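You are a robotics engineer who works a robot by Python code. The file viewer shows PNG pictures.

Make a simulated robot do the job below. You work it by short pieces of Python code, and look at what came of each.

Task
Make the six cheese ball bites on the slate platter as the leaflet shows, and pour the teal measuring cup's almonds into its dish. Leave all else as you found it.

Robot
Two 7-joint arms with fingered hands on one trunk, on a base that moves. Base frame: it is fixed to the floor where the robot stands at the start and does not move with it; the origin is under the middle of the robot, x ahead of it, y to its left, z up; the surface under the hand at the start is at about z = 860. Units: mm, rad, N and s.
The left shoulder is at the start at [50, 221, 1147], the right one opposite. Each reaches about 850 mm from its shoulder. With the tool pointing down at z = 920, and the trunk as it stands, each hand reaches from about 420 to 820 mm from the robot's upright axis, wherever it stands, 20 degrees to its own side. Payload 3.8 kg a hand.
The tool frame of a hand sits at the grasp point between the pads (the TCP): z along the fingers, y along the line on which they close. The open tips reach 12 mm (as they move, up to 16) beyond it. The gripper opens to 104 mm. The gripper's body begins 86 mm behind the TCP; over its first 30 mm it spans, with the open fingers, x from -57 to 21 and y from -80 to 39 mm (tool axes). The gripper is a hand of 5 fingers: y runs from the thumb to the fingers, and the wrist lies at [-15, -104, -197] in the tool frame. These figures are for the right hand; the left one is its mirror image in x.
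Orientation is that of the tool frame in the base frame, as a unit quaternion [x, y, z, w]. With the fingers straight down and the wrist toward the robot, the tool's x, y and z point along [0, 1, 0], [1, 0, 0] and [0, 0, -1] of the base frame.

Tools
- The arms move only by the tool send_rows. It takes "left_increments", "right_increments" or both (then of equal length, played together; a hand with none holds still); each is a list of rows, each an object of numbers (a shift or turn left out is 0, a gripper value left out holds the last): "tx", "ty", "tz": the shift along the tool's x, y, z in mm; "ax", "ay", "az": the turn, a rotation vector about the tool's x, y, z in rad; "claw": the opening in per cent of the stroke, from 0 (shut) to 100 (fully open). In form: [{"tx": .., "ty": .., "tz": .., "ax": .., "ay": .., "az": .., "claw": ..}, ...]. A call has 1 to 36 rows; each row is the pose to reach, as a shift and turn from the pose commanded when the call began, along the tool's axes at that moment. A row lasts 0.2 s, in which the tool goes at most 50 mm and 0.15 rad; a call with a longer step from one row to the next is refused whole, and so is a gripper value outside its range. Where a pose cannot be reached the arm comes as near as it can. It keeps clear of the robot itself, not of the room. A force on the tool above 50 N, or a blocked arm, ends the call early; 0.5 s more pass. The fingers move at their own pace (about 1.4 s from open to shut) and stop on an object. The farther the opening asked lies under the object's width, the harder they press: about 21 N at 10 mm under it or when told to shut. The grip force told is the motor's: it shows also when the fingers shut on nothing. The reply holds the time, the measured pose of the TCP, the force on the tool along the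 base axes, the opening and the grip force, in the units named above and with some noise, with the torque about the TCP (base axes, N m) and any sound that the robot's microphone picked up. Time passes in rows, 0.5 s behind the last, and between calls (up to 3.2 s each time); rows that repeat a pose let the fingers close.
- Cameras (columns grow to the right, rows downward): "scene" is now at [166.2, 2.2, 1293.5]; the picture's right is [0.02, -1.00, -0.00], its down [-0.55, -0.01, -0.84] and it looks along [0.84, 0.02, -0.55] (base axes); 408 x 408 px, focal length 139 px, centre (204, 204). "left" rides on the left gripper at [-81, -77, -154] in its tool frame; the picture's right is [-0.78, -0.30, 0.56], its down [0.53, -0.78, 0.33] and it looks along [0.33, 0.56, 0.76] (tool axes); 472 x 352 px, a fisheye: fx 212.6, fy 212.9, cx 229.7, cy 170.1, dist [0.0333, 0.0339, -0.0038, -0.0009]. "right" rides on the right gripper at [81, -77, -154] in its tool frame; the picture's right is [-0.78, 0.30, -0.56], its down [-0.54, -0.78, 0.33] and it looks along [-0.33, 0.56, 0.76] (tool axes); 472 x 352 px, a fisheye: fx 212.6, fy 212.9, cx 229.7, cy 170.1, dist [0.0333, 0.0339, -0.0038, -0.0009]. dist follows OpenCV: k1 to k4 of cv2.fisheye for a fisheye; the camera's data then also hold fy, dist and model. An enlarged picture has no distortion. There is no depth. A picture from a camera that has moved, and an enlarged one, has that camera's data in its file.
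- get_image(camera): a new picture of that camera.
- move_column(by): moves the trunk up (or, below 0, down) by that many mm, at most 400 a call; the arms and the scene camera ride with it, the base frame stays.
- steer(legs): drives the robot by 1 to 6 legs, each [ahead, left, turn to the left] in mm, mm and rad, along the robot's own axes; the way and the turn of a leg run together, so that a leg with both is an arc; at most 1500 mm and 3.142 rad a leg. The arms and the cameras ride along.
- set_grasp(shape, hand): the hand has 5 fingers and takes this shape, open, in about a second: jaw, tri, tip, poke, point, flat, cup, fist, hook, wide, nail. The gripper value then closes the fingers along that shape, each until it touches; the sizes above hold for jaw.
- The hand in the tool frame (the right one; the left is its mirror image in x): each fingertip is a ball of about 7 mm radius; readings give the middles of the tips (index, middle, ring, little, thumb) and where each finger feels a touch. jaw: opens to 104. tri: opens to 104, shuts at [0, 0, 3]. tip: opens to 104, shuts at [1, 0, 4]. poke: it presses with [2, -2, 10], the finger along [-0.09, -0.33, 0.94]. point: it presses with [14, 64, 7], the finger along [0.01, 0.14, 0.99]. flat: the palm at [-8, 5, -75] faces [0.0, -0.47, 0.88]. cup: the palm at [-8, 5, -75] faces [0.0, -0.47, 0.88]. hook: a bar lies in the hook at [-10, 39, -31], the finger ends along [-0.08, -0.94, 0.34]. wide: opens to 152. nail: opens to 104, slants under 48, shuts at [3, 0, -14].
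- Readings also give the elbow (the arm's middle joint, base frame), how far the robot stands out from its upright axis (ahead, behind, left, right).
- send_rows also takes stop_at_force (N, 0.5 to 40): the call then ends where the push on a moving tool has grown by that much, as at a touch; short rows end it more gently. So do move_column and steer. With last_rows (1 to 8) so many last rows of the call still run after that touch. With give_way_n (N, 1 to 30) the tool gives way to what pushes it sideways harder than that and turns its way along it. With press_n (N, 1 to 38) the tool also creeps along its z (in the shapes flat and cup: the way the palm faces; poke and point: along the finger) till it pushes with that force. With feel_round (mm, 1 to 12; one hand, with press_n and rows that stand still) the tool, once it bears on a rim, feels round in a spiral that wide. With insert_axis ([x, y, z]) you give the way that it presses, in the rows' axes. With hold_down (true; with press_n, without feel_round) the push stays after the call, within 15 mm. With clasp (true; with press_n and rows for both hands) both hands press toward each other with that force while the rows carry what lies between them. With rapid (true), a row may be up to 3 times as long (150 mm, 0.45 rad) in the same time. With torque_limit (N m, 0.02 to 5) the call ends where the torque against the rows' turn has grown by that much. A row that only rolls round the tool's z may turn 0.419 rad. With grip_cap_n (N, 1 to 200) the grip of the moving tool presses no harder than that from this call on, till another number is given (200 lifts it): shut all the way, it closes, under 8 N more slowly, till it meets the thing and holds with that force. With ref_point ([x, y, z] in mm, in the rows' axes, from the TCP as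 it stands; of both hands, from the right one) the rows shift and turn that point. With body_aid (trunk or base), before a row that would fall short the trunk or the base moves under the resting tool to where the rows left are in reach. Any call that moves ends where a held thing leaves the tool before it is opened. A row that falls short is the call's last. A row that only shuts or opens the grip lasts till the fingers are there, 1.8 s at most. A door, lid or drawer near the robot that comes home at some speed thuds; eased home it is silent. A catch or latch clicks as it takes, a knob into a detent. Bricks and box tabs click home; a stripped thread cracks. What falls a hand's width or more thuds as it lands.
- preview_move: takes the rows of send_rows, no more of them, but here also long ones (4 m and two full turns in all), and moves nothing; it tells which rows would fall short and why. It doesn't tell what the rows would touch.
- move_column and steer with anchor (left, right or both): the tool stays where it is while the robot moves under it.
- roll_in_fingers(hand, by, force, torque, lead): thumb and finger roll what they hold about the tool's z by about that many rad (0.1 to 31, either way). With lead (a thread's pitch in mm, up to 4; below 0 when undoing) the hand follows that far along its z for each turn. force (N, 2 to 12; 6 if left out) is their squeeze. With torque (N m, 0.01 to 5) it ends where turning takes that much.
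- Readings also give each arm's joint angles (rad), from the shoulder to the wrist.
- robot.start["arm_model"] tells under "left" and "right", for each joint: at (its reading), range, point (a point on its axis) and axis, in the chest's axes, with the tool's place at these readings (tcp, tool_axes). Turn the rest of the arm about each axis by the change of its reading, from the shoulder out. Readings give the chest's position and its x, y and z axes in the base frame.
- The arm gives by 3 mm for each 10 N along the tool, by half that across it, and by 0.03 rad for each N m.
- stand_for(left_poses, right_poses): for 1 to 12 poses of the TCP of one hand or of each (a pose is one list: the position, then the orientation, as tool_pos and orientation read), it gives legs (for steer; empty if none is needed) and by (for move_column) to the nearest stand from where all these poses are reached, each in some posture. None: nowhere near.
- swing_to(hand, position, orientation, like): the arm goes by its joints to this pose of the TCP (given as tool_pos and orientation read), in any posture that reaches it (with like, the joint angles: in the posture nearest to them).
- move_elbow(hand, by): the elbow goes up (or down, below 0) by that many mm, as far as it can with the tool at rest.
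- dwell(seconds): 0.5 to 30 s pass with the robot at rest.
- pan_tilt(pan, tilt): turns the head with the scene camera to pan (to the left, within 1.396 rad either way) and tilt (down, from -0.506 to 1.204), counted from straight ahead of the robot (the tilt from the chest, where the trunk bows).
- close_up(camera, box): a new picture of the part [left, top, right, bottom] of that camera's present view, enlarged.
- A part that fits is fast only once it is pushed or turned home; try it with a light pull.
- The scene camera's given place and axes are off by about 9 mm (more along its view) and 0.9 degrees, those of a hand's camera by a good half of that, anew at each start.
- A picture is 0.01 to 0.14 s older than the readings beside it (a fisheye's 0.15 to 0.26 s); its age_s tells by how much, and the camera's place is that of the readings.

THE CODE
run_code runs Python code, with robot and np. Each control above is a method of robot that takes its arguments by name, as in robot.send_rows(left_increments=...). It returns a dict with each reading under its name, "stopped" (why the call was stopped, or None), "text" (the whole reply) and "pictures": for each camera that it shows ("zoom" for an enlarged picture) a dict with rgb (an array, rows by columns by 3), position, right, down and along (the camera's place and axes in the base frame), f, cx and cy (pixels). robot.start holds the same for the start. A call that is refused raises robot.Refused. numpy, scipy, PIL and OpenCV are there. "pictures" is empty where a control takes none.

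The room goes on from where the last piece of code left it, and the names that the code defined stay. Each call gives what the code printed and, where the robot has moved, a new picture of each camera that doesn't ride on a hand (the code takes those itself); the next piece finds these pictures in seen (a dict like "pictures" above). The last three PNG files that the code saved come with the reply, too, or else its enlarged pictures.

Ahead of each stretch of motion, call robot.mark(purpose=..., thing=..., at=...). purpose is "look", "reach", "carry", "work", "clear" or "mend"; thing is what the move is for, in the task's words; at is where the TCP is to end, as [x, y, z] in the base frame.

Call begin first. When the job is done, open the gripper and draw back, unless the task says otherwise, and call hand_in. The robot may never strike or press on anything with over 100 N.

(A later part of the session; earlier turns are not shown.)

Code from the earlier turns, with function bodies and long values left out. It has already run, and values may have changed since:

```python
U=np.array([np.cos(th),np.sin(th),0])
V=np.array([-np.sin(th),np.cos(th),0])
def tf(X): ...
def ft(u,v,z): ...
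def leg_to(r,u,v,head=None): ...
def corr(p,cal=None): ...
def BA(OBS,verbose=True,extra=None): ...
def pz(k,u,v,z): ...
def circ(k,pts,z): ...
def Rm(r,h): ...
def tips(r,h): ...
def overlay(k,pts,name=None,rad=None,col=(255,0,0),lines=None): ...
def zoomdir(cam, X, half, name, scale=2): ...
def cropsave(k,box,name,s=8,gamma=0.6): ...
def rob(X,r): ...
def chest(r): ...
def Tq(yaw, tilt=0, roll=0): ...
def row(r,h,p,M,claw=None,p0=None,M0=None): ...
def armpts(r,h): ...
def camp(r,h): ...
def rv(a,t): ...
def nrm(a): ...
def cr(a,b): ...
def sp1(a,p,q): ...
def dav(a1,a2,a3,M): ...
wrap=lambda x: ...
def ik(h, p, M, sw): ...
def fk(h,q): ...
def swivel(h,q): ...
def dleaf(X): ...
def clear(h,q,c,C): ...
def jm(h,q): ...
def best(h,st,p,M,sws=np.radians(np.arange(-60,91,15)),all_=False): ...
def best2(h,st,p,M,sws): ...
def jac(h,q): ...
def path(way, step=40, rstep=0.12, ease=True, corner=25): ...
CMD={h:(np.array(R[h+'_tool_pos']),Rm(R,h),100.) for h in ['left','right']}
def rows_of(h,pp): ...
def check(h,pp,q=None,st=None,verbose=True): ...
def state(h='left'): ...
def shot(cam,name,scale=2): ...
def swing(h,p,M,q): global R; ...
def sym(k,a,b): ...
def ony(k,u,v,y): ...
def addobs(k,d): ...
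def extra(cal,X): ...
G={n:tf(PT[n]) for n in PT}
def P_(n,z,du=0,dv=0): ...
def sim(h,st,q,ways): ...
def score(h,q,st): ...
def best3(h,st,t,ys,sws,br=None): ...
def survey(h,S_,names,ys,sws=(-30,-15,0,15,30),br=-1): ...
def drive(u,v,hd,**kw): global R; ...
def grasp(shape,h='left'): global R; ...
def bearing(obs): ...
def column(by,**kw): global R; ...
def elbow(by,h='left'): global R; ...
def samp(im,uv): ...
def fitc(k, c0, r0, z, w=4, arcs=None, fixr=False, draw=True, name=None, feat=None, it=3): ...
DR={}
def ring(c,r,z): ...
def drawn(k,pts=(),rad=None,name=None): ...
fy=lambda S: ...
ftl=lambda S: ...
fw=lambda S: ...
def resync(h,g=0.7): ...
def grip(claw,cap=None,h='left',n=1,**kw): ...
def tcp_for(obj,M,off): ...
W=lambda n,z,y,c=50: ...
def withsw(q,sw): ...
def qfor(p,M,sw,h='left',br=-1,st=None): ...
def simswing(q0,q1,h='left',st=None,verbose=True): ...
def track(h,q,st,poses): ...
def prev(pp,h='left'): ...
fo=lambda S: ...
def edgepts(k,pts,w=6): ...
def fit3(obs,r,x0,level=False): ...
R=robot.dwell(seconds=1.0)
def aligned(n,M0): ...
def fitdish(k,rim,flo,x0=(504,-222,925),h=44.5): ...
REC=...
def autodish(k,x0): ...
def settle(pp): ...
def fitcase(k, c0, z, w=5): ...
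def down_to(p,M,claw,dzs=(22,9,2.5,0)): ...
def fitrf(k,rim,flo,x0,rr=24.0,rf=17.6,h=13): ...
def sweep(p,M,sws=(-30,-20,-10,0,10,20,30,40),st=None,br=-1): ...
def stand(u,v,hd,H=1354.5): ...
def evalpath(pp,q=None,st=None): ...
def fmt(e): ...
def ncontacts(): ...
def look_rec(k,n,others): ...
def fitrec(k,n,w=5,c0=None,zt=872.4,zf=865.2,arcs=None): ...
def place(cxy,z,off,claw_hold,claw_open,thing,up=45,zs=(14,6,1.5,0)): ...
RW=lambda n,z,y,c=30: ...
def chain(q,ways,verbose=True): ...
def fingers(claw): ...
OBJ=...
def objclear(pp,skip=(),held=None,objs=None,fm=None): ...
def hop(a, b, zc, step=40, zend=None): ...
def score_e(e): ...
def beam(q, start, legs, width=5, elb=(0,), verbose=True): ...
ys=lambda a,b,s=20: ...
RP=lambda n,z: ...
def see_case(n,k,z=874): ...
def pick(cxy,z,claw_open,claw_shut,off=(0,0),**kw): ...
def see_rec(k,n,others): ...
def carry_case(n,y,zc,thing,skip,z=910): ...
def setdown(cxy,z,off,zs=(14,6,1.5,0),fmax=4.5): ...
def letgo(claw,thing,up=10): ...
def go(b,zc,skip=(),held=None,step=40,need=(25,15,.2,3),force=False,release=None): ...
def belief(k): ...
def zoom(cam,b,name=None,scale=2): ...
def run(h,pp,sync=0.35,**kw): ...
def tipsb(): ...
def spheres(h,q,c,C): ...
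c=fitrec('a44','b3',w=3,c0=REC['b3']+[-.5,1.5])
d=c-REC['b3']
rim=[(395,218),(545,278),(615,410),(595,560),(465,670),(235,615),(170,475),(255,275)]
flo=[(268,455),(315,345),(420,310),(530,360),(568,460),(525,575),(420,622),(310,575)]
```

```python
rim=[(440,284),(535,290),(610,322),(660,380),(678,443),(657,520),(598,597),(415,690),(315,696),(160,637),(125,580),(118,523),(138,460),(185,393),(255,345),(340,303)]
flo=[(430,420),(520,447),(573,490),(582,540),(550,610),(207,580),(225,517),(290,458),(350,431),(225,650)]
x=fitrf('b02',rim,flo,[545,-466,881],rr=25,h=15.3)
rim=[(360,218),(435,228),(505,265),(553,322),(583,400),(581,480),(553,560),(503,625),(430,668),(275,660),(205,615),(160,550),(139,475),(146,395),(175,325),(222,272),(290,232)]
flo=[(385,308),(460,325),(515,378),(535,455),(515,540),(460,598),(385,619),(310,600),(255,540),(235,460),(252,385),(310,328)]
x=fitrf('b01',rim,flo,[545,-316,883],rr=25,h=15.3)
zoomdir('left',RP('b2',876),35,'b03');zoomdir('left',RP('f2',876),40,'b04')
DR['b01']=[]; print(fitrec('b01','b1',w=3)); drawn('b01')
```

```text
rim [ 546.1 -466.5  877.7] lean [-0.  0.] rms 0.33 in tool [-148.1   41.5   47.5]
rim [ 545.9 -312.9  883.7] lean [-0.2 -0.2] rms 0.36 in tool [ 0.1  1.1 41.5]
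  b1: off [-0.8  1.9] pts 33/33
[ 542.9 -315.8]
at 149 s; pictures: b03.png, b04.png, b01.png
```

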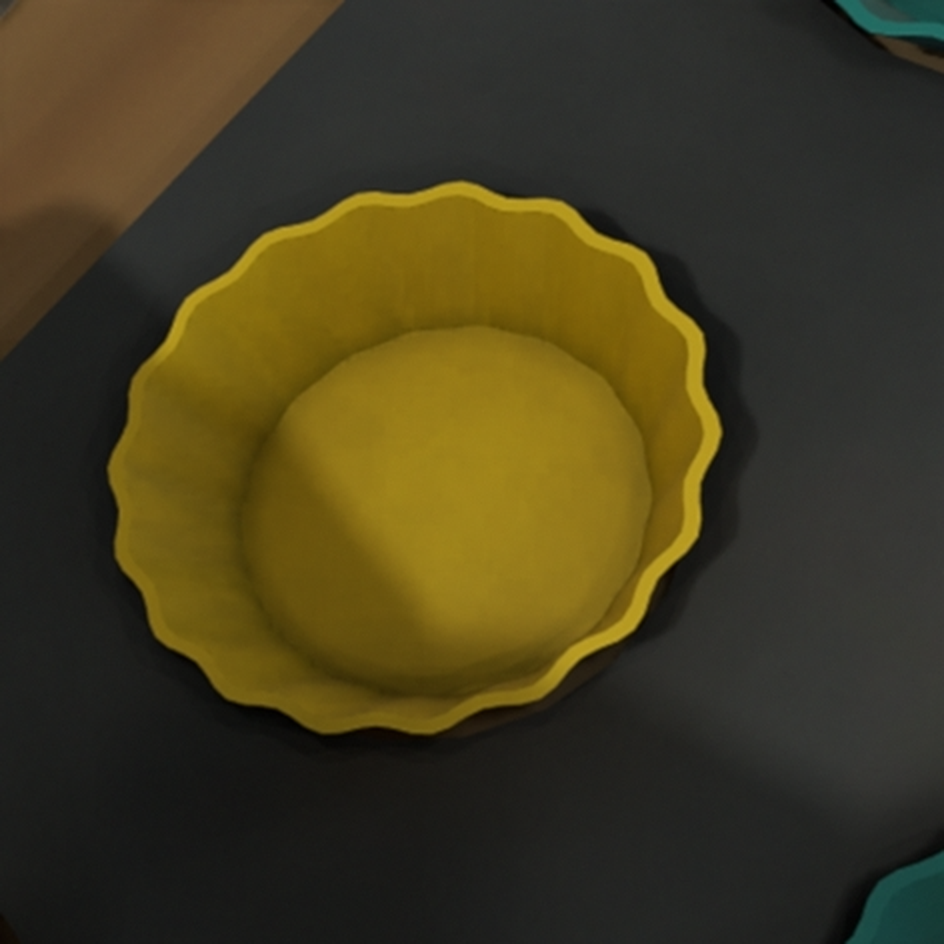

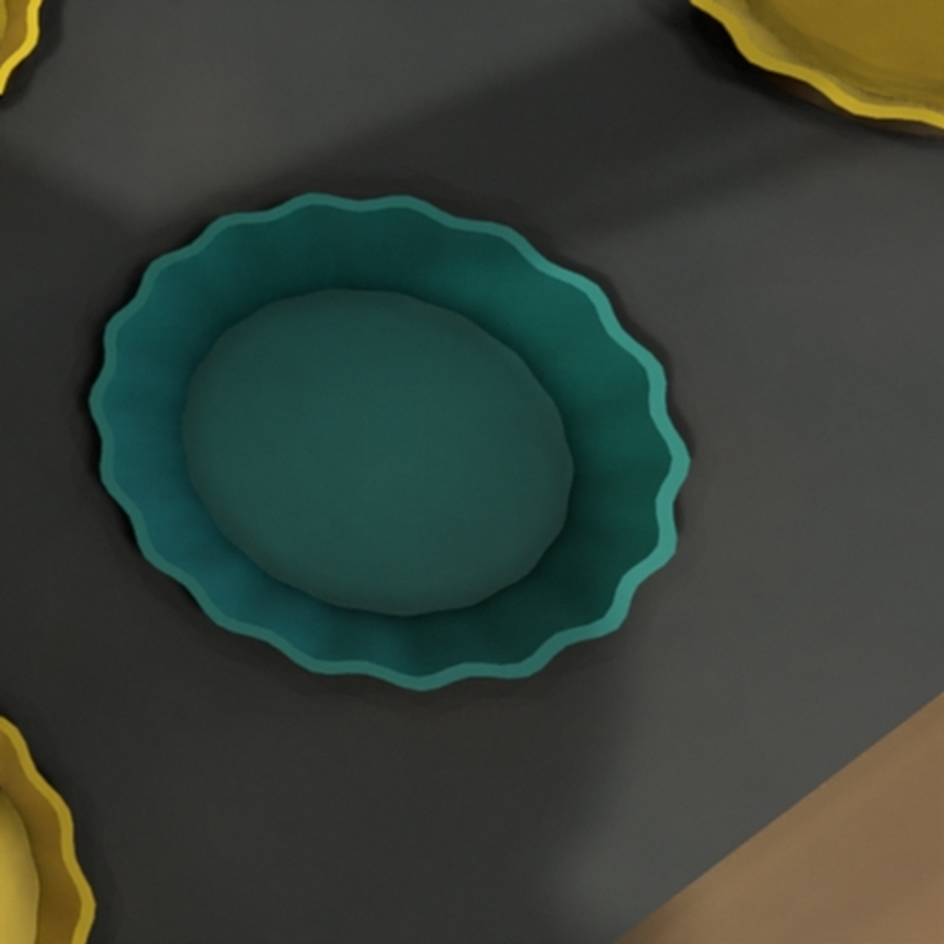

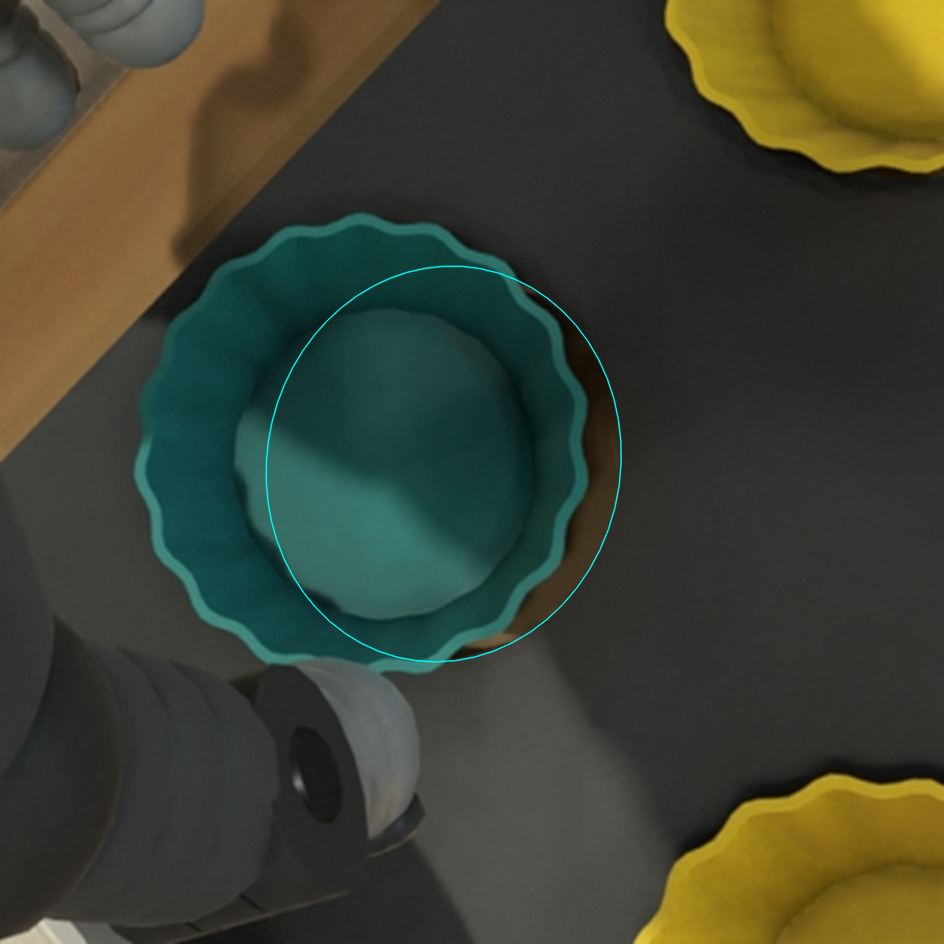

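```python
robot.mark(purpose='mend',thing='teal case',at=ft(546,-313,887).tolist())
print(pick((545.7,-313.2),887,60,32,off=(-1,-0.5),grip_cap_n=4))
zoomdir('left',RP('b1',876),50,'b05')
```

```text
pick leaf 119 wall 46 jm 0.90 dq 0.06 sw 9 n 5 j4 0.94 q [0.7, 1.11, -1.14, 0.94, 1.26, -0.44, 0.35]
t=151.1 stop=None tcp [ 545.  -312.3  888.3] err [-1.5  0.   1.3] rot [ 0.  -0.  -2.1] yaw -15.2 F [-0.8, -1.9, 1.4] w 39.9 g 3.9 sw 9 clr [121.8  48. ] q [0.7, 1.12, -1.13, 0.96, 1.25, -0.44, 0.36] H 1354.6
    left_touch : [[-8.9, 23.1, 0.8], None, None, None, [-2.2, -29.0, 7.2]]
   tips [-8.6, 28.8, 4.6] [9.3, 25.0, 3.5] [-0.2, -29.4, 4.0]
True
at 151 s; pictures: scene, b05.png
```

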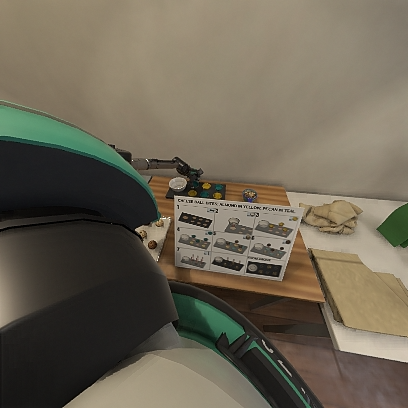

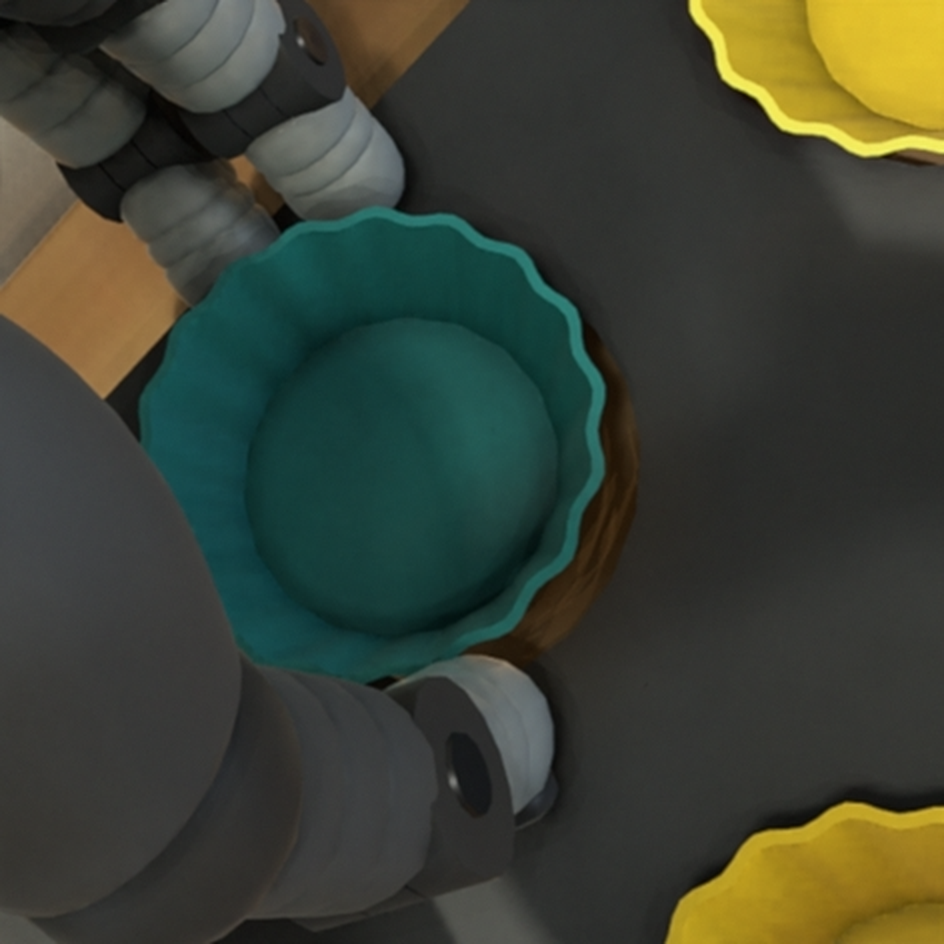

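```python
rim=[(378,213),(452,219),(520,256),(572,315),(600,388),(599,468),(568,552),(507,627),(143,412),(172,332),(228,270),(298,228)]
flo=[(415,318),(480,338),(535,390),(557,460),(535,548),(470,612),(385,636),(305,608),(258,550),(247,475),(270,400),(335,340)]
np.set_printoptions(precision=2,suppress=True)
x=fitrf('b05',rim,flo,[545,-316,883],rr=25,h=15.3)
DR['b05']=[]; c=fitrec('b05','b1',w=3); print(c, 'foot',x[:2]-16*x[3:5], 'shift',c-(x[:2]-16*x[3:5])); drawn('b05')
```

```text
rim [ 547.72 -313.66  884.83] lean [-0.16 -0.26] rms 0.34 in tool [-0.55  3.    3.47]
  b1: off [0.3  2.33] pts 24/27
[ 544.   -315.37] foot [ 550.21 -309.45] shift [-6.21 -5.92]
at 151 s; pictures: b05.png
```

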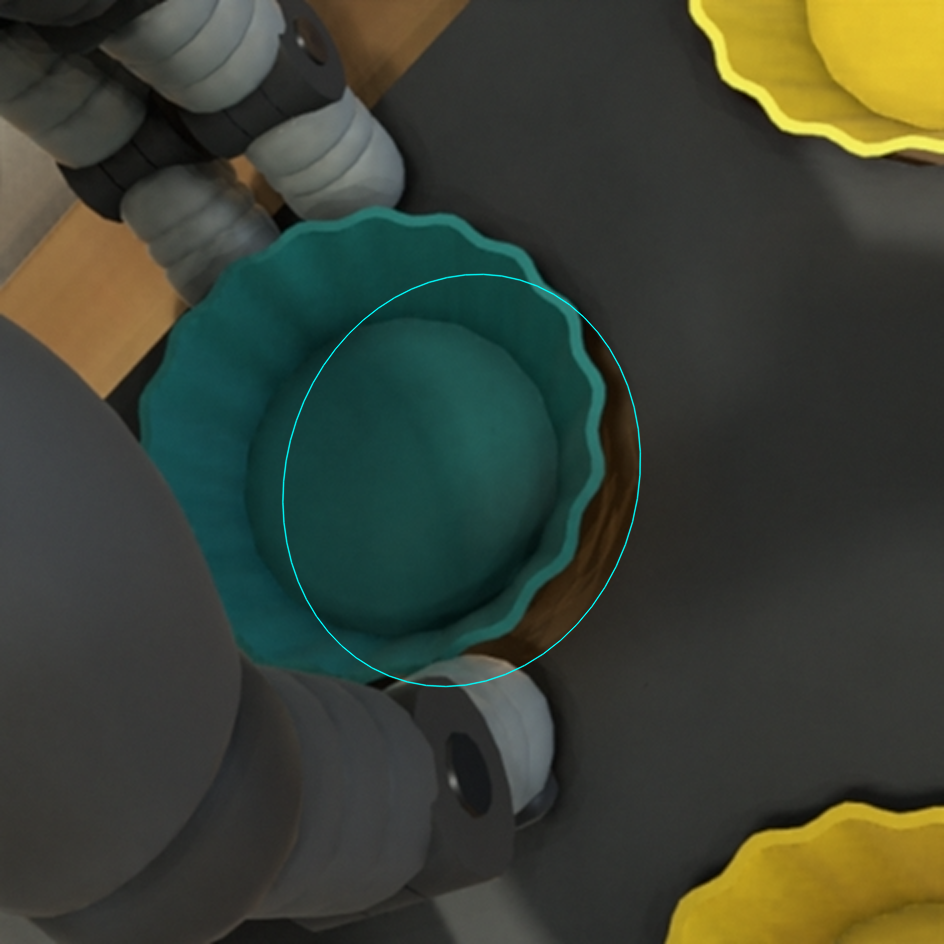

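```python
p0,M,cl=CMD['left']; d=-6.2*U-5.9*V
robot.mark(purpose='mend',thing='teal case',at=(p0+d).tolist())
run('left',[(p0+d*.35+[0,0,1.5],M,cl),(p0+d*.9+[0,0,1.2],M,cl),(p0+d+[0,0,.5],M,cl)],sync=0)
zoomdir('left',RP('b1',876),50,'b06')
```

```text
t=152.3 stop=None tcp [ 537.7  -317.59  888.2 ] err [-2.02  0.67  0.25] rot [ 1.49 -1.34 -1.61] yaw -15.2 F [0.7, 1.6, 0.3] w 38.2 g 3.2 sw 10 clr [125.37  54.81] q [0.68, 1.14, -1.13, 1.01, 1.18, -0.44, 0.45] H 1354.6
    left_touch : [[-8.9, 21.2, 1.8], [5.4, 19.1, 1.9], None, None, [-1.2, -23.5, -0.2]]
at 152 s; pictures: scene, b06.png
```

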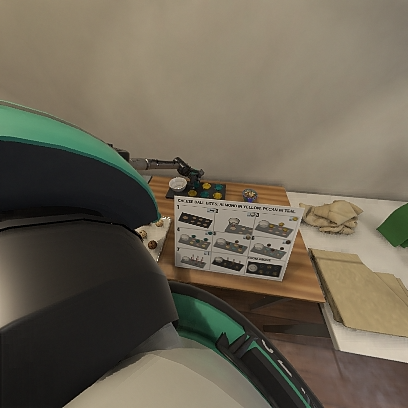

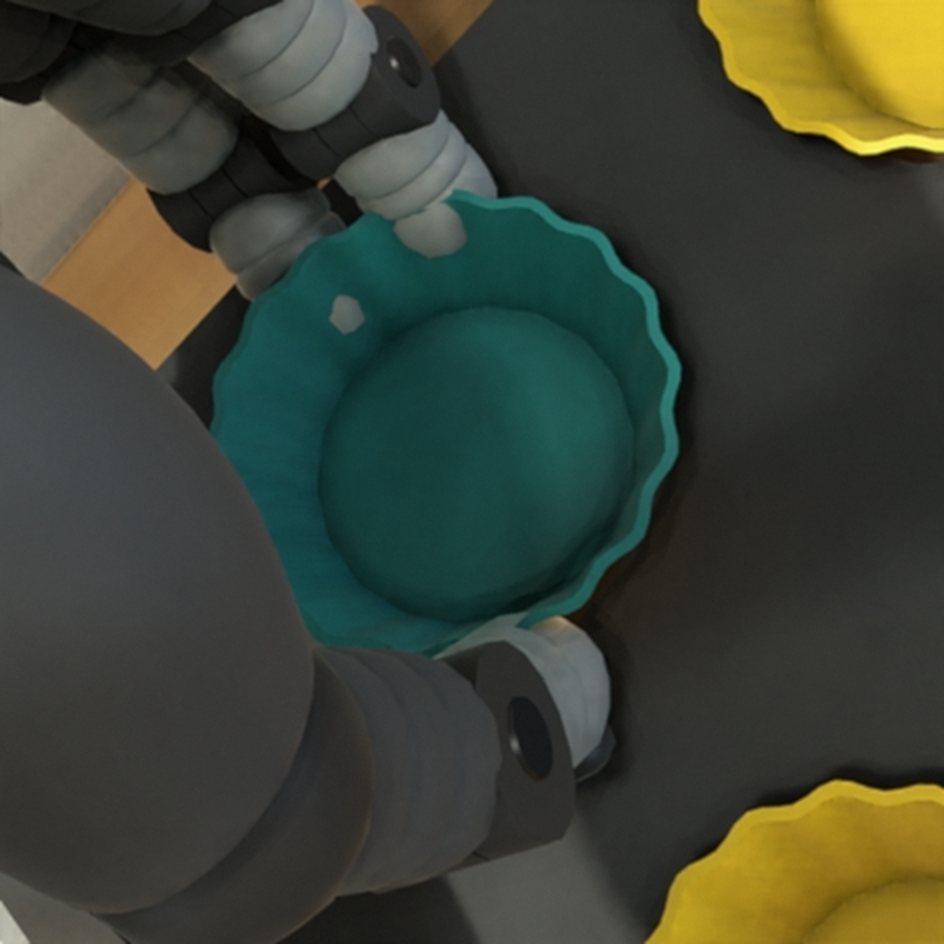

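```python
rim=[(530,204),(600,238),(650,293),(676,372),(671,455),(637,540),(573,612),(216,395),(248,320)]
flo=[(490,308),(560,328),(614,380),(635,445),(612,530),(545,597),(462,620),(380,595),(332,540),(320,465),(345,385),(410,328)]
x=fitrf('b06',rim,flo,[542,-318,883],rr=25,h=15.3); foot=x[:2]-16*x[3:5]; print('foot',foot,'off',foot-c)
if np.linalg.norm(foot-c)<2.8:
    letgo(55,'teal case',up=14)
    zoomdir('left',RP('b1',876),50,'b07')
```

```text
rim [ 542.23 -320.57  886.46] lean [-0.12 -0.29] rms 0.38 in tool [-1.69  5.15  1.75]
foot [ 544.16 -315.87] off [ 0.16 -0.5 ]
t=154.0 stop=None tcp [ 538.73 -319.38  901.6 ] err [-1.   -1.12 -0.35] rot [ 1.49 -1.34 -1.61] yaw -15.2 F [-0.5, 0.1, 0.7] w 56.9 g 0.1 sw 10 clr [130.52  55.21] q [0.69, 1.17, -1.13, 1.06, 1.16, -0.47, 0.48] H 1354.6
at 154 s; pictures: scene, b07.png
```

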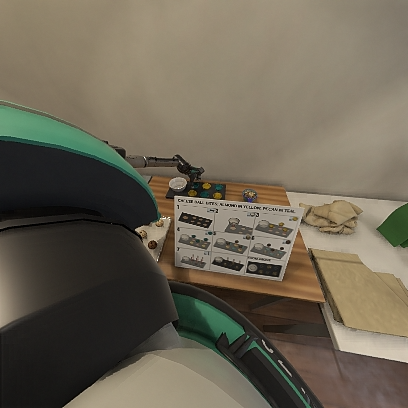

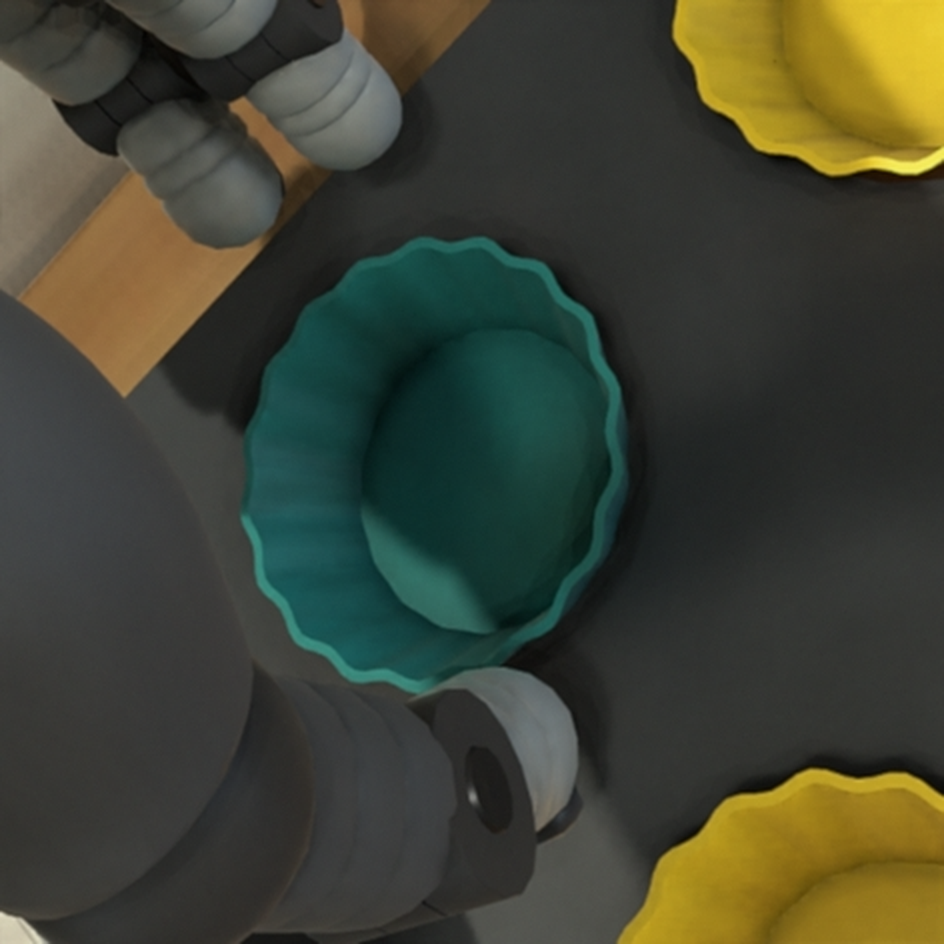

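```python
rim=[(422,241),(483,241),(541,267),(588,316),(614,390),(621,468),(600,555),(548,626),(422,688),(352,676),(299,640),(262,584),(247,515),(251,440),(269,370),(304,311),(358,265)]
flo=[(505,329),(555,343),(440,343),(390,395),(364,460),(366,530),(395,592),(450,628),(495,632)]
x=fitrf('b07',rim,flo,[542,-318,881],rr=25,h=15.3); foot=x[:2]-16*x[3:5]; print('foot',foot,'off',foot-c)
zoomdir('left',RP('b1',876),50,'b08')
shot('left','b09')
```

```text
rim [ 543.78 -314.93  881.09] lean [-0.02  0.01] rms 0.31 in tool [ 5.58  3.68 20.52]
foot [ 544.03 -315.16] off [0.03 0.2 ]
at 154 s; pictures: b08.png, b09.png
```

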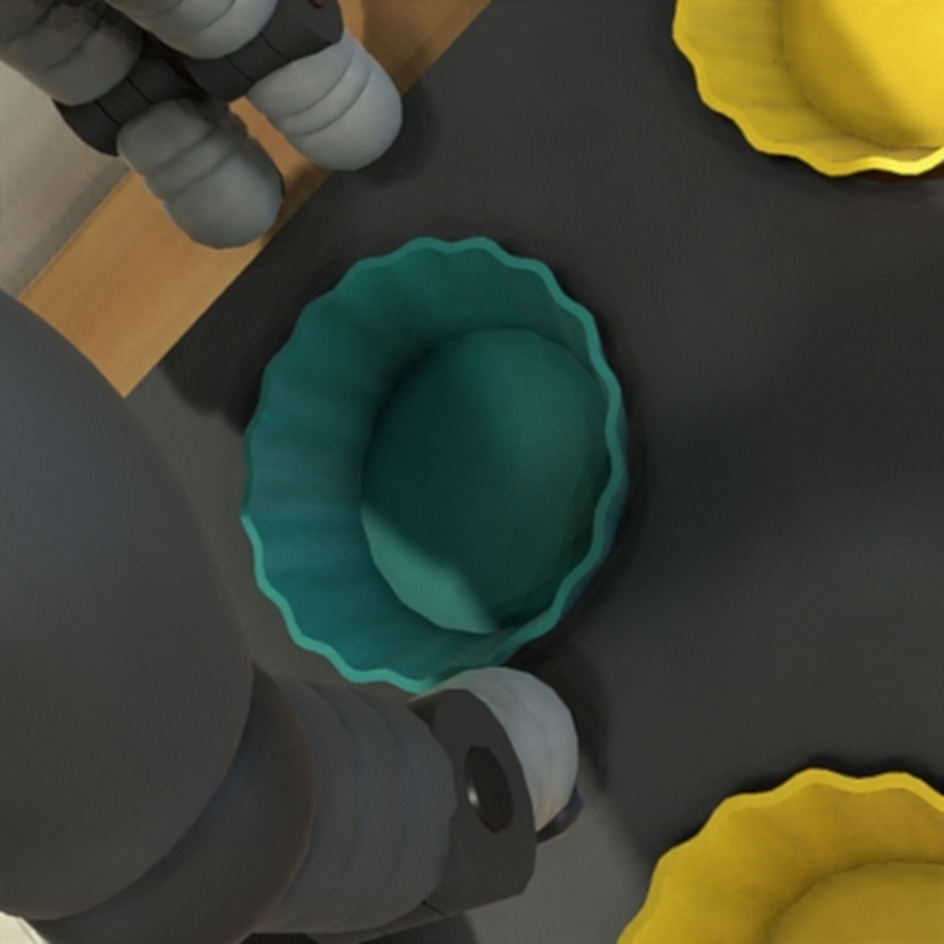

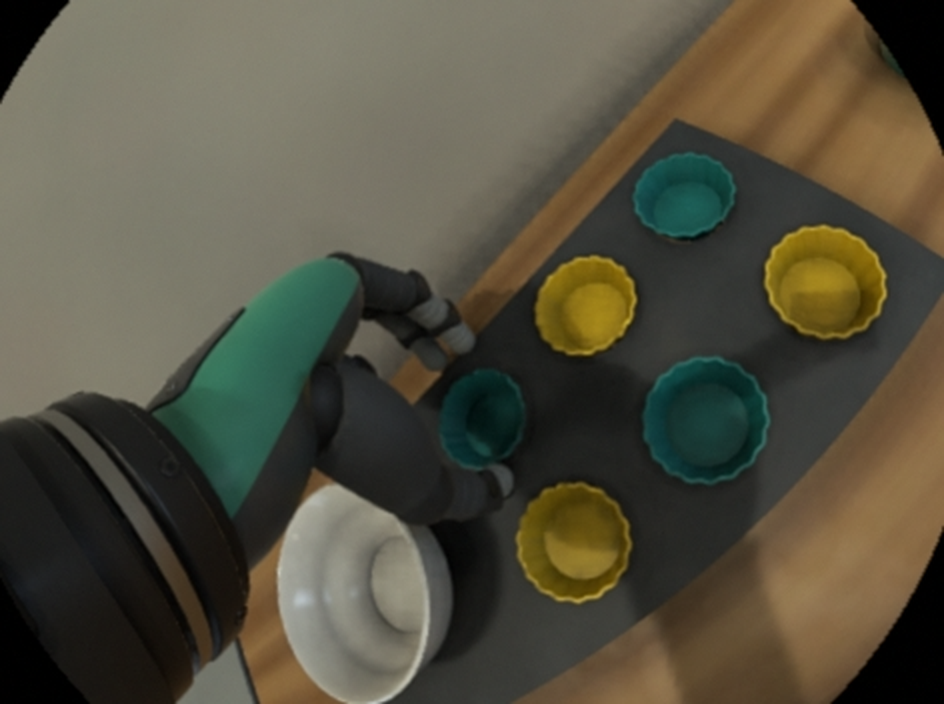

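```python
CC={}
for n in ['f1','f2','f3','b1','b2','b3']:
    k='c_'+n; zoomdir('left',RP(n,878),48,k); DR[k]=[]; CC[n]=fitcase(k,REC[n]+[0,1.5],881); print(n,CC[n]-REC[n])
zoom('scene',[172,192,298,286],'b10',2)
zoom('scene',[174,240,234,285],'b11',2)
zoom('scene',[125,205,185,265],'b12',2)
```

```text
c_f1: case centre [ 468.7 -315. ] dia 48.6 pts 111
f1 [1.14 3.29]
c_f2: case centre [ 468.9 -389.3] dia 48.7 pts 120
f2 [1.05 3.02]
c_f3: case centre [ 468.4 -466.6] dia 48.8 pts 120
f3 [ 0.24 -0.26]
c_b1: case centre [ 543.8 -314.9] dia 48.5 pts 103
b1 [0.07 2.76]
c_b2: case centre [ 546.2 -390.6] dia 48.8 pts 112
b2 [2.21 1.19]
c_b3: case centre [ 546.7 -465.9] dia 48.8 pts 120
b3 [ 2.39 -0.01]
at 154 s; pictures: b10.png, b11.png, b12.png
```

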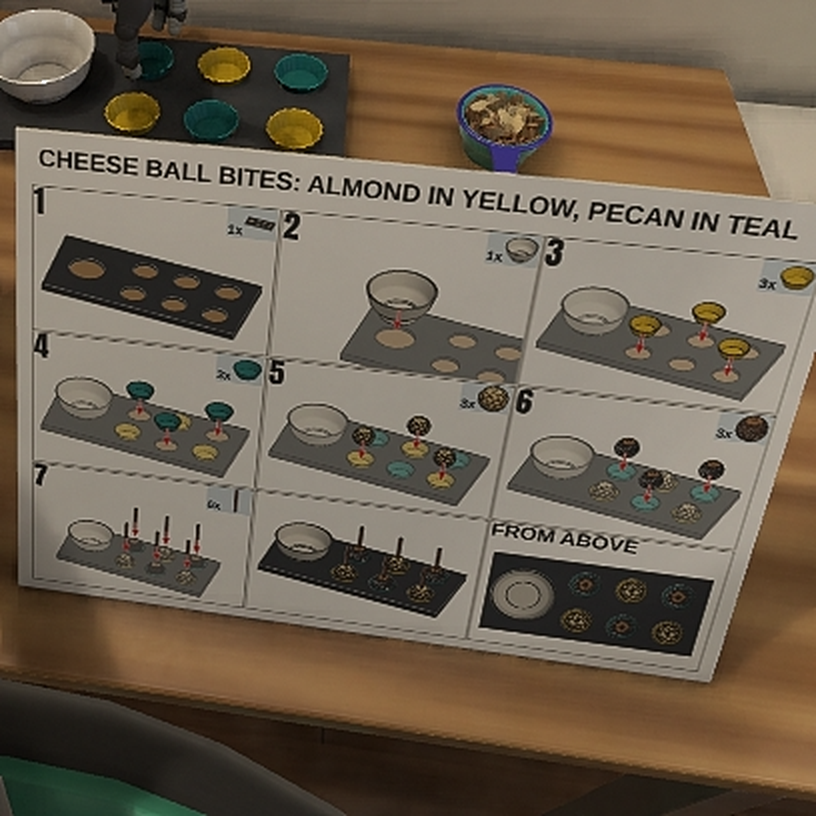

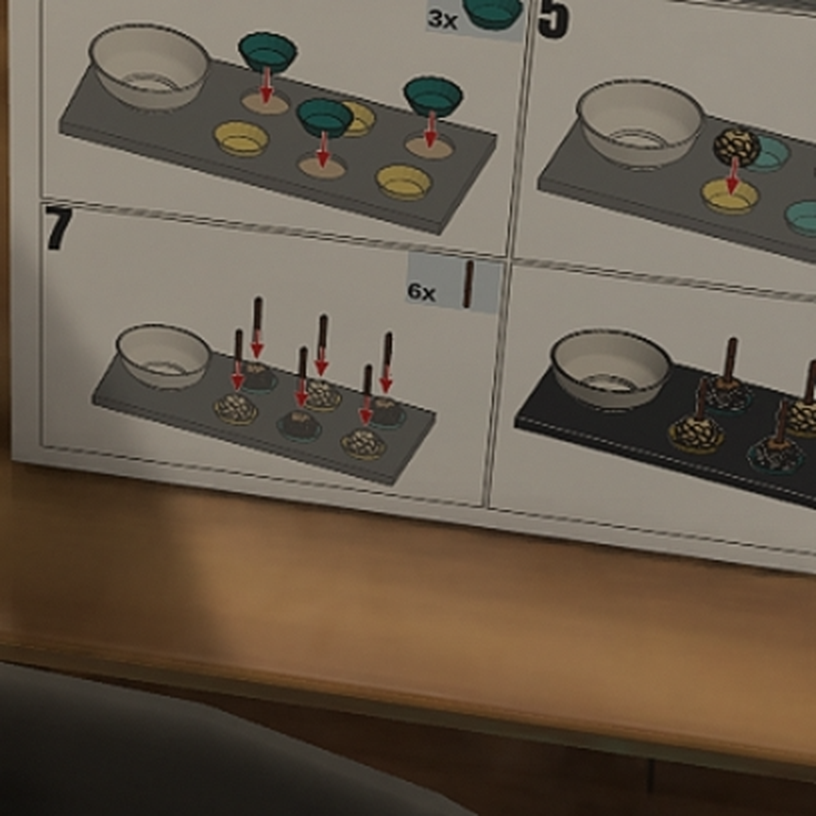

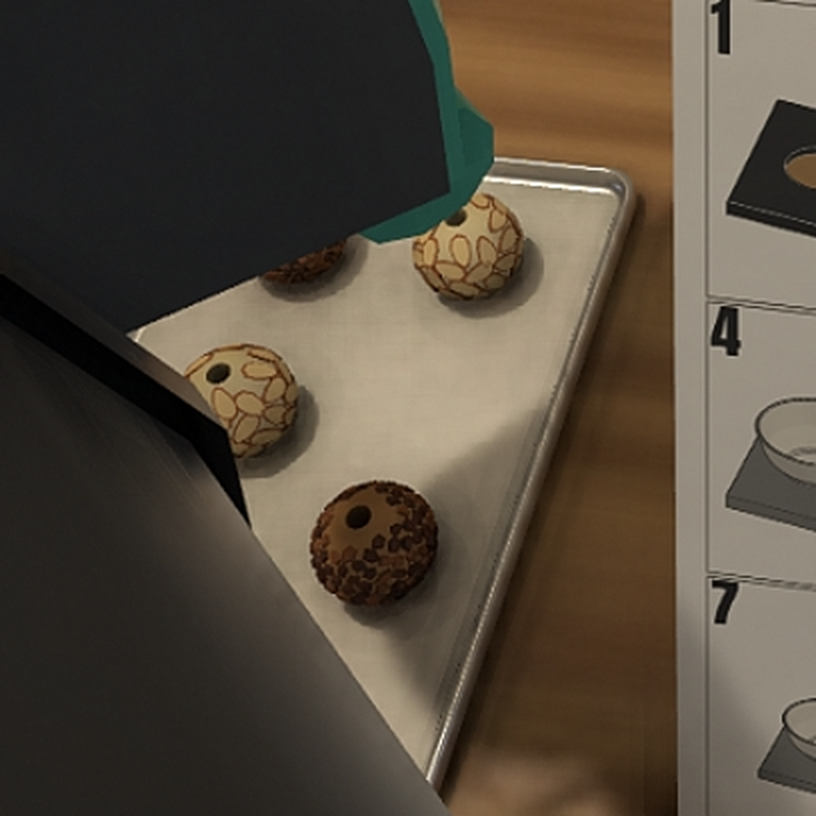

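```python
for n in CC: G['c'+n]=np.array(CC[n])
for n in CC: OBJ['c'+n]=(CC[n][0],CC[n][1],25.5,881)
HB=np.array([[0,1,8,20.]])
import time; t0=time.time()
q0=np.array(R['left_joint angles']); a0=(CMD['left'][0],CMD['left'][1],55)
for n in ['A1','A2','A3','P1','P2','P3']:
    print(n)
    for y in range(-100,61,20):
        b=(P_(n,888),Tq(y),55); pp=hop(a0,b,965); e=evalpath(pp,q0); print('   ',y,fmt(e),objclear(pp[3:],[n])[:2])
print(time.time()-t0)
```

```text
A1
    -100 leaf 66 wall 53 jm 0.01 dq 0.38 sw 52 n 17 j4 1.12 q [0.86, 1.75, -1.9, 1.58, 2.85, -0.74, -2.28] (np.float64(0.5), 'P1')
    -80 leaf 70 wall 53 jm 0.02 dq 0.46 sw 47 n 14 j4 1.12 q [1.24, 1.87, -2.24, 1.69, 2.84, -0.54, -2.07] (np.float64(-0.6), 'P1')
    -60 leaf 54 wall 53 jm 0.14 dq 0.48 sw 34 n 13 j4 1.11 q [1.55, 2.08, -2.43, 1.81, 2.44, -0.35, -1.55] (np.float64(7.4), 'P1')
    -40 leaf 35 wall 53 jm 0.18 dq 0.21 sw 42 n 13 j4 1.11 q [1.39, 2.06, -2.39, 1.93, 0.44, 0.02, 0.75] (np.float64(19.4), 'A2')
    -20 leaf 15 wall 53 jm 0.16 dq 0.21 sw 43 n 13 j4 1.11 q [1.36, 2.05, -2.41, 2.04, -0.35, -0.31, 1.82] (np.float64(23.1), 'A2')
    0 leaf 0 wall 53 jm 0.25 dq 0.24 sw 57 n 13 j4 1.11 q [0.77, 1.84, -1.98, 2.12, -0.31, -0.69, 2.34] (np.float64(33.1), 'dish')
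    20 leaf -11 wall 53 jm 0.21 dq 0.29 sw 54 n 13 j4 1.11 q [0.51, 1.76, -1.71, 2.16, -0.02, -0.93, 2.47] (np.float64(30.6), 'P1')
    40 leaf -11 wall 53 jm 0.21 dq 0.32 sw 45 n 13 j4 1.12 q [0.43, 1.69, -1.54, 2.15, 0.27, -1.13, 2.58] (np.float64(17.0), 'P1')
    60 leaf 2 wall 53 jm 0.27 dq 0.30 sw 37 n 16 j4 1.11 q [0.42, 1.62, -1.43, 2.1, 0.55, -1.28, 2.71] (np.float64(4.3), 'P1')
A2
    -100 leaf 81 wall 53 jm 0.13 dq 0.47 sw 54 n 17 j4 1.12 q [1.19, 1.96, -2.28, 1.66, 2.74, -0.77, -2.38] (np.float64(11.3), 'P2')
    -80 leaf 68 wall 53 jm 0.15 dq 0.53 sw 40 n 15 j4 1.11 q [1.48, 2.2, -2.42, 1.74, 2.51, -0.67, -2.03] (np.float64(20.6), 'P2')
    -60 leaf 56 wall 53 jm 0.08 dq 0.56 sw 28 n 15 j4 1.11 q [1.64, 2.44, -2.43, 1.84, 2.21, -0.56, -1.62] (np.float64(23.1), 'A1')
    -40 leaf 42 wall 53 jm 0.11 dq 0.19 sw 50 n 15 j4 1.11 q [1.34, 2.27, -2.46, 1.95, 0.27, 0.17, 0.75] (np.float64(14.7), 'A3')
    -20 leaf 30 wall 53 jm 0.05 dq 0.22 sw 41 n 15 j4 1.11 q [1.46, 2.42, -2.52, 2.06, -0.34, -0.11, 1.5] (np.float64(5.2), 'P1')
    0 leaf 16 wall 53 jm 0.07 dq 0.24 sw 59 n 15 j4 1.11 q [1.2, 2.15, -2.5, 2.15, -0.61, -0.57, 2.28] (np.float64(1.2), 'P1')
    20 leaf 7 wall 53 jm 0.12 dq 0.28 sw 74 n 15 j4 1.11 q [0.72, 1.88, -2.15, 2.22, -0.35, -0.92, 2.66] (np.float64(1.2), 'P1')
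    40 leaf 7 wall 53 jm 0.09 dq 0.31 sw 69 n 15 j4 1.11 q [0.51, 1.8, -1.88, 2.25, -0.01, -1.08, 2.8] (np.float64(6.5), 'P1')
    60 leaf 23 wall 53 jm 0.08 dq 0.31 sw 59 n 16 j4 1.12 q [0.43, 1.76, -1.71, 2.23, 0.33, -1.18, 2.92] (np.float64(7.9), 'P2')
A3
    -100 leaf 69 wall 53 jm 0.13 dq 0.49 sw 48 n 18 j4 1.11 q [1.38, 2.25, -2.43, 1.78, 2.43, -0.82, -2.32] (np.float64(4.1), 'P3')
    -80 leaf 58 wall 53 jm 0.01 dq 0.47 sw 36 n 17 j4 1.11 q [1.54, 2.5, -2.44, 1.83, 2.27, -0.77, -2.03] (np.float64(13.1), 'P3')
    -60 leaf 44 wall 53 jm 0.17 dq 0.17 sw 85 n 17 j4 1.11 q [0.83, 2.03, -2.39, 1.9, 0.84, 0.58, 0.03] (np.float64(21.0), 'A2')
    -40 leaf 33 wall 53 jm 0.01 dq 0.21 sw 52 n 17 j4 1.11 q [1.36, 2.51, -2.56, 1.99, -0.01, 0.25, 0.81] (np.float64(10.9), 'A2')
    -20 leaf 22 wall 53 jm 0.01 dq 1.04 sw 53 n 17 j4 1.11 q [1.32, 2.56, -2.56, 2.11, -1.74, -0.13, 2.81] (np.float64(9.3), 'A2')
    0 leaf 10 wall 53 jm 0.01 dq 0.43 sw 94 n 17 j4 1.11 q [0.89, 2.01, -2.56, 2.18, -0.96, -0.84, 2.72] (np.float64(9.0), 'A2')
    20 leaf 2 wall 53 jm 0.02 dq 0.27 sw 93 n 17 j4 1.11 q [0.91, 1.95, -2.55, 2.26, -0.61, -1.01, 2.76] (np.float64(15.7), 'A2')
    40 leaf -0 wall 53 jm 0.01 dq 0.30 sw 92 n 17 j4 1.11 q [0.7, 1.82, -2.31, 2.31, -0.26, -1.18, 2.95] (np.float64(7.2), 'P3')
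    60 leaf 1 wall 53 jm 0.01 dq 0.32 sw 73 n 17 j4 1.11 q [0.97, 1.84, -2.43, 2.32, 0.06, -1.24, 2.99] (np.float64(2.0), 'P3')
P1
    -100 leaf 102 wall 53 jm 0.01 dq 0.43 sw 54 n 17 j4 1.12 q [1.17, 1.79, -2.22, 1.41, 2.85, -0.9, -2.39] (np.float64(-1.6), 'A1')
    -80 leaf 91 wall 53 jm 0.01 dq 0.49 sw 48 n 15 j4 1.11 q [1.36, 1.94, -2.35, 1.52, 2.85, -0.72, -2.17] (np.float64(-1.3), 'A1')
    -60 leaf 79 wall 53 jm 0.14 dq 0.55 sw 34 n 13 j4 1.12 q [1.6, 2.17, -2.42, 1.65, 2.53, -0.54, -1.74] (np.float64(2.2), 'A1')
    -40 leaf 69 wall 53 jm 0.47 dq 0.16 sw 73 n 13 j4 1.12 q [0.58, 1.89, -1.94, 1.78, 1.23, 0.44, 0.22] (np.float64(13.9), 'A1')
    -20 leaf 53 wall 53 jm 0.13 dq 0.22 sw 39 n 13 j4 1.12 q [1.47, 2.23, -2.44, 1.9, -0.01, -0.08, 1.34] (np.float64(10.7), 'A2')
    0 leaf 42 wall 53 jm 0.21 dq 0.25 sw 51 n 13 j4 1.12 q [1.22, 2.06, -2.36, 2.01, -0.39, -0.45, 2.18] (np.float64(1.6), 'A2')
    20 leaf 38 wall 53 jm 0.28 dq 0.29 sw 62 n 13 j4 1.12 q [0.72, 1.87, -1.98, 2.07, -0.17, -0.76, 2.53] (np.float64(2.1), 'A2')
    40 leaf 46 wall 53 jm 0.26 dq 0.33 sw 59 n 13 j4 1.12 q [0.51, 1.81, -1.73, 2.09, 0.17, -0.94, 2.63] (np.float64(11.9), 'A2')
    60 leaf 49 wall 53 jm 0.28 dq 0.29 sw 51 n 16 j4 1.11 q [0.45, 1.75, -1.58, 2.07, 0.49, -1.08, 2.73] (np.float64(10.7), 'A1')
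P2
    -100 leaf 32 wall 53 jm 0.23 dq 0.42 sw 49 n 17 j4 1.12 q [1.25, 2.03, -2.33, 1.93, 2.51, -0.58, -2.17] (np.float64(13.9), 'A2')
    -80 leaf 35 wall 53 jm 0.09 dq 0.49 sw 37 n 15 j4 1.12 q [1.49, 2.28, -2.47, 2.0, 2.26, -0.5, -1.81] (np.float64(22.8), 'A3')
    -60 leaf 18 wall 53 jm 0.13 dq 0.19 sw 58 n 15 j4 1.12 q [1.19, 2.13, -2.44, 2.08, 0.49, 0.19, 0.32] (np.float64(21.1), 'P3')
    -40 leaf 3 wall 53 jm 0.01 dq 1.05 sw 54 n 15 j4 1.12 q [1.31, 2.24, -2.56, 2.17, -1.27, -0.17, 2.25] (np.float64(8.4), 'P3')
    -20 leaf -9 wall 53 jm 0.01 dq 0.22 sw 68 n 15 j4 1.12 q [1.15, 2.07, -2.56, 2.25, -0.87, -0.59, 2.24] (np.float64(3.1), 'P3')
    0 leaf -25 wall 53 jm 0.01 dq 0.25 sw 82 n 15 j4 1.12 q [0.76, 1.81, -2.28, 2.32, -0.6, -1.0, 2.51] (np.float64(8.1), 'P3')
    20 leaf -17 wall 53 jm 0.01 dq 0.42 sw 69 n 15 j4 1.12 q [1.04, 1.78, -2.48, 2.36, -0.31, -1.19, 2.58] (np.float64(17.8), 'A2')
    40 leaf -19 wall 53 jm 0.01 dq 0.55 sw 54 n 15 j4 1.12 q [1.2, 1.69, -2.56, 2.37, -0.01, -1.37, 2.77] (np.float64(10.2), 'A2')
    60 leaf -20 wall 53 jm 0.01 dq 0.53 sw 41 n 16 j4 1.12 q [1.29, 1.6, -2.54, 2.35, 0.32, -1.45, 2.99] (np.float64(10.9), 'A2')
P3
    -100 leaf 39 wall 53 jm 0.08 dq 0.45 sw 47 n 18 j4 1.11 q [1.38, 2.31, -2.48, 2.01, 2.25, -0.65, -2.16] (np.float64(7.0), 'A3')
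    -80 leaf 29 wall 53 jm 0.01 dq 0.54 sw 43 n 17 j4 1.12 q [1.44, 2.48, -2.53, 2.05, 2.24, -0.54, -1.99] (np.float64(19.6), 'A3')
    -60 leaf 15 wall 53 jm 0.01 dq 0.79 sw 77 n 17 j4 1.12 q [1.07, 2.16, -2.56, 2.11, 0.86, 0.36, -0.16] (np.float64(14.3), 'P2')
    -40 leaf 4 wall 53 jm 0.01 dq 1.32 sw 95 n 17 j4 1.12 q [0.88, 2.0, -2.56, 2.18, 1.63, 0.65, -0.57] (np.float64(5.4), 'P2')
    -20 leaf -9 wall 53 jm 0.01 dq 0.32 sw 108 n 17 j4 1.12 q [0.79, 1.87, -2.56, 2.25, -1.13, -0.93, 2.56] (np.float64(6.2), 'P2')
    0 leaf -24 wall 53 jm 0.01 dq 0.24 sw 115 n 17 j4 1.12 q [0.78, 1.76, -2.56, 2.32, -0.82, -1.17, 2.66] (np.float64(5.5), 'P2')
    20 leaf -15 wall 53 jm 0.01 dq 0.38 sw 116 n 17 j4 1.12 q [0.82, 1.67, -2.56, 2.37, -0.52, -1.35, 2.82] (np.float64(12.9), 'A3')
    40 leaf -25 wall 53 jm 0.01 dq 0.58 sw 101 n 17 j4 1.12 q [0.93, 1.62, -2.56, 2.42, -0.2, -1.45, 2.99] (np.float64(3.9), 'A3')
    60 leaf -25 wall 53 jm 0.01 dq 0.65 sw 61 n 17 j4 1.12 q [1.14, 1.79, -2.56, 2.46, 0.1, -1.44, 2.99] (np.float64(4.8), 'A3')
3.8536150455474854
at 154 s; pictures: none, as the robot has not moved
```

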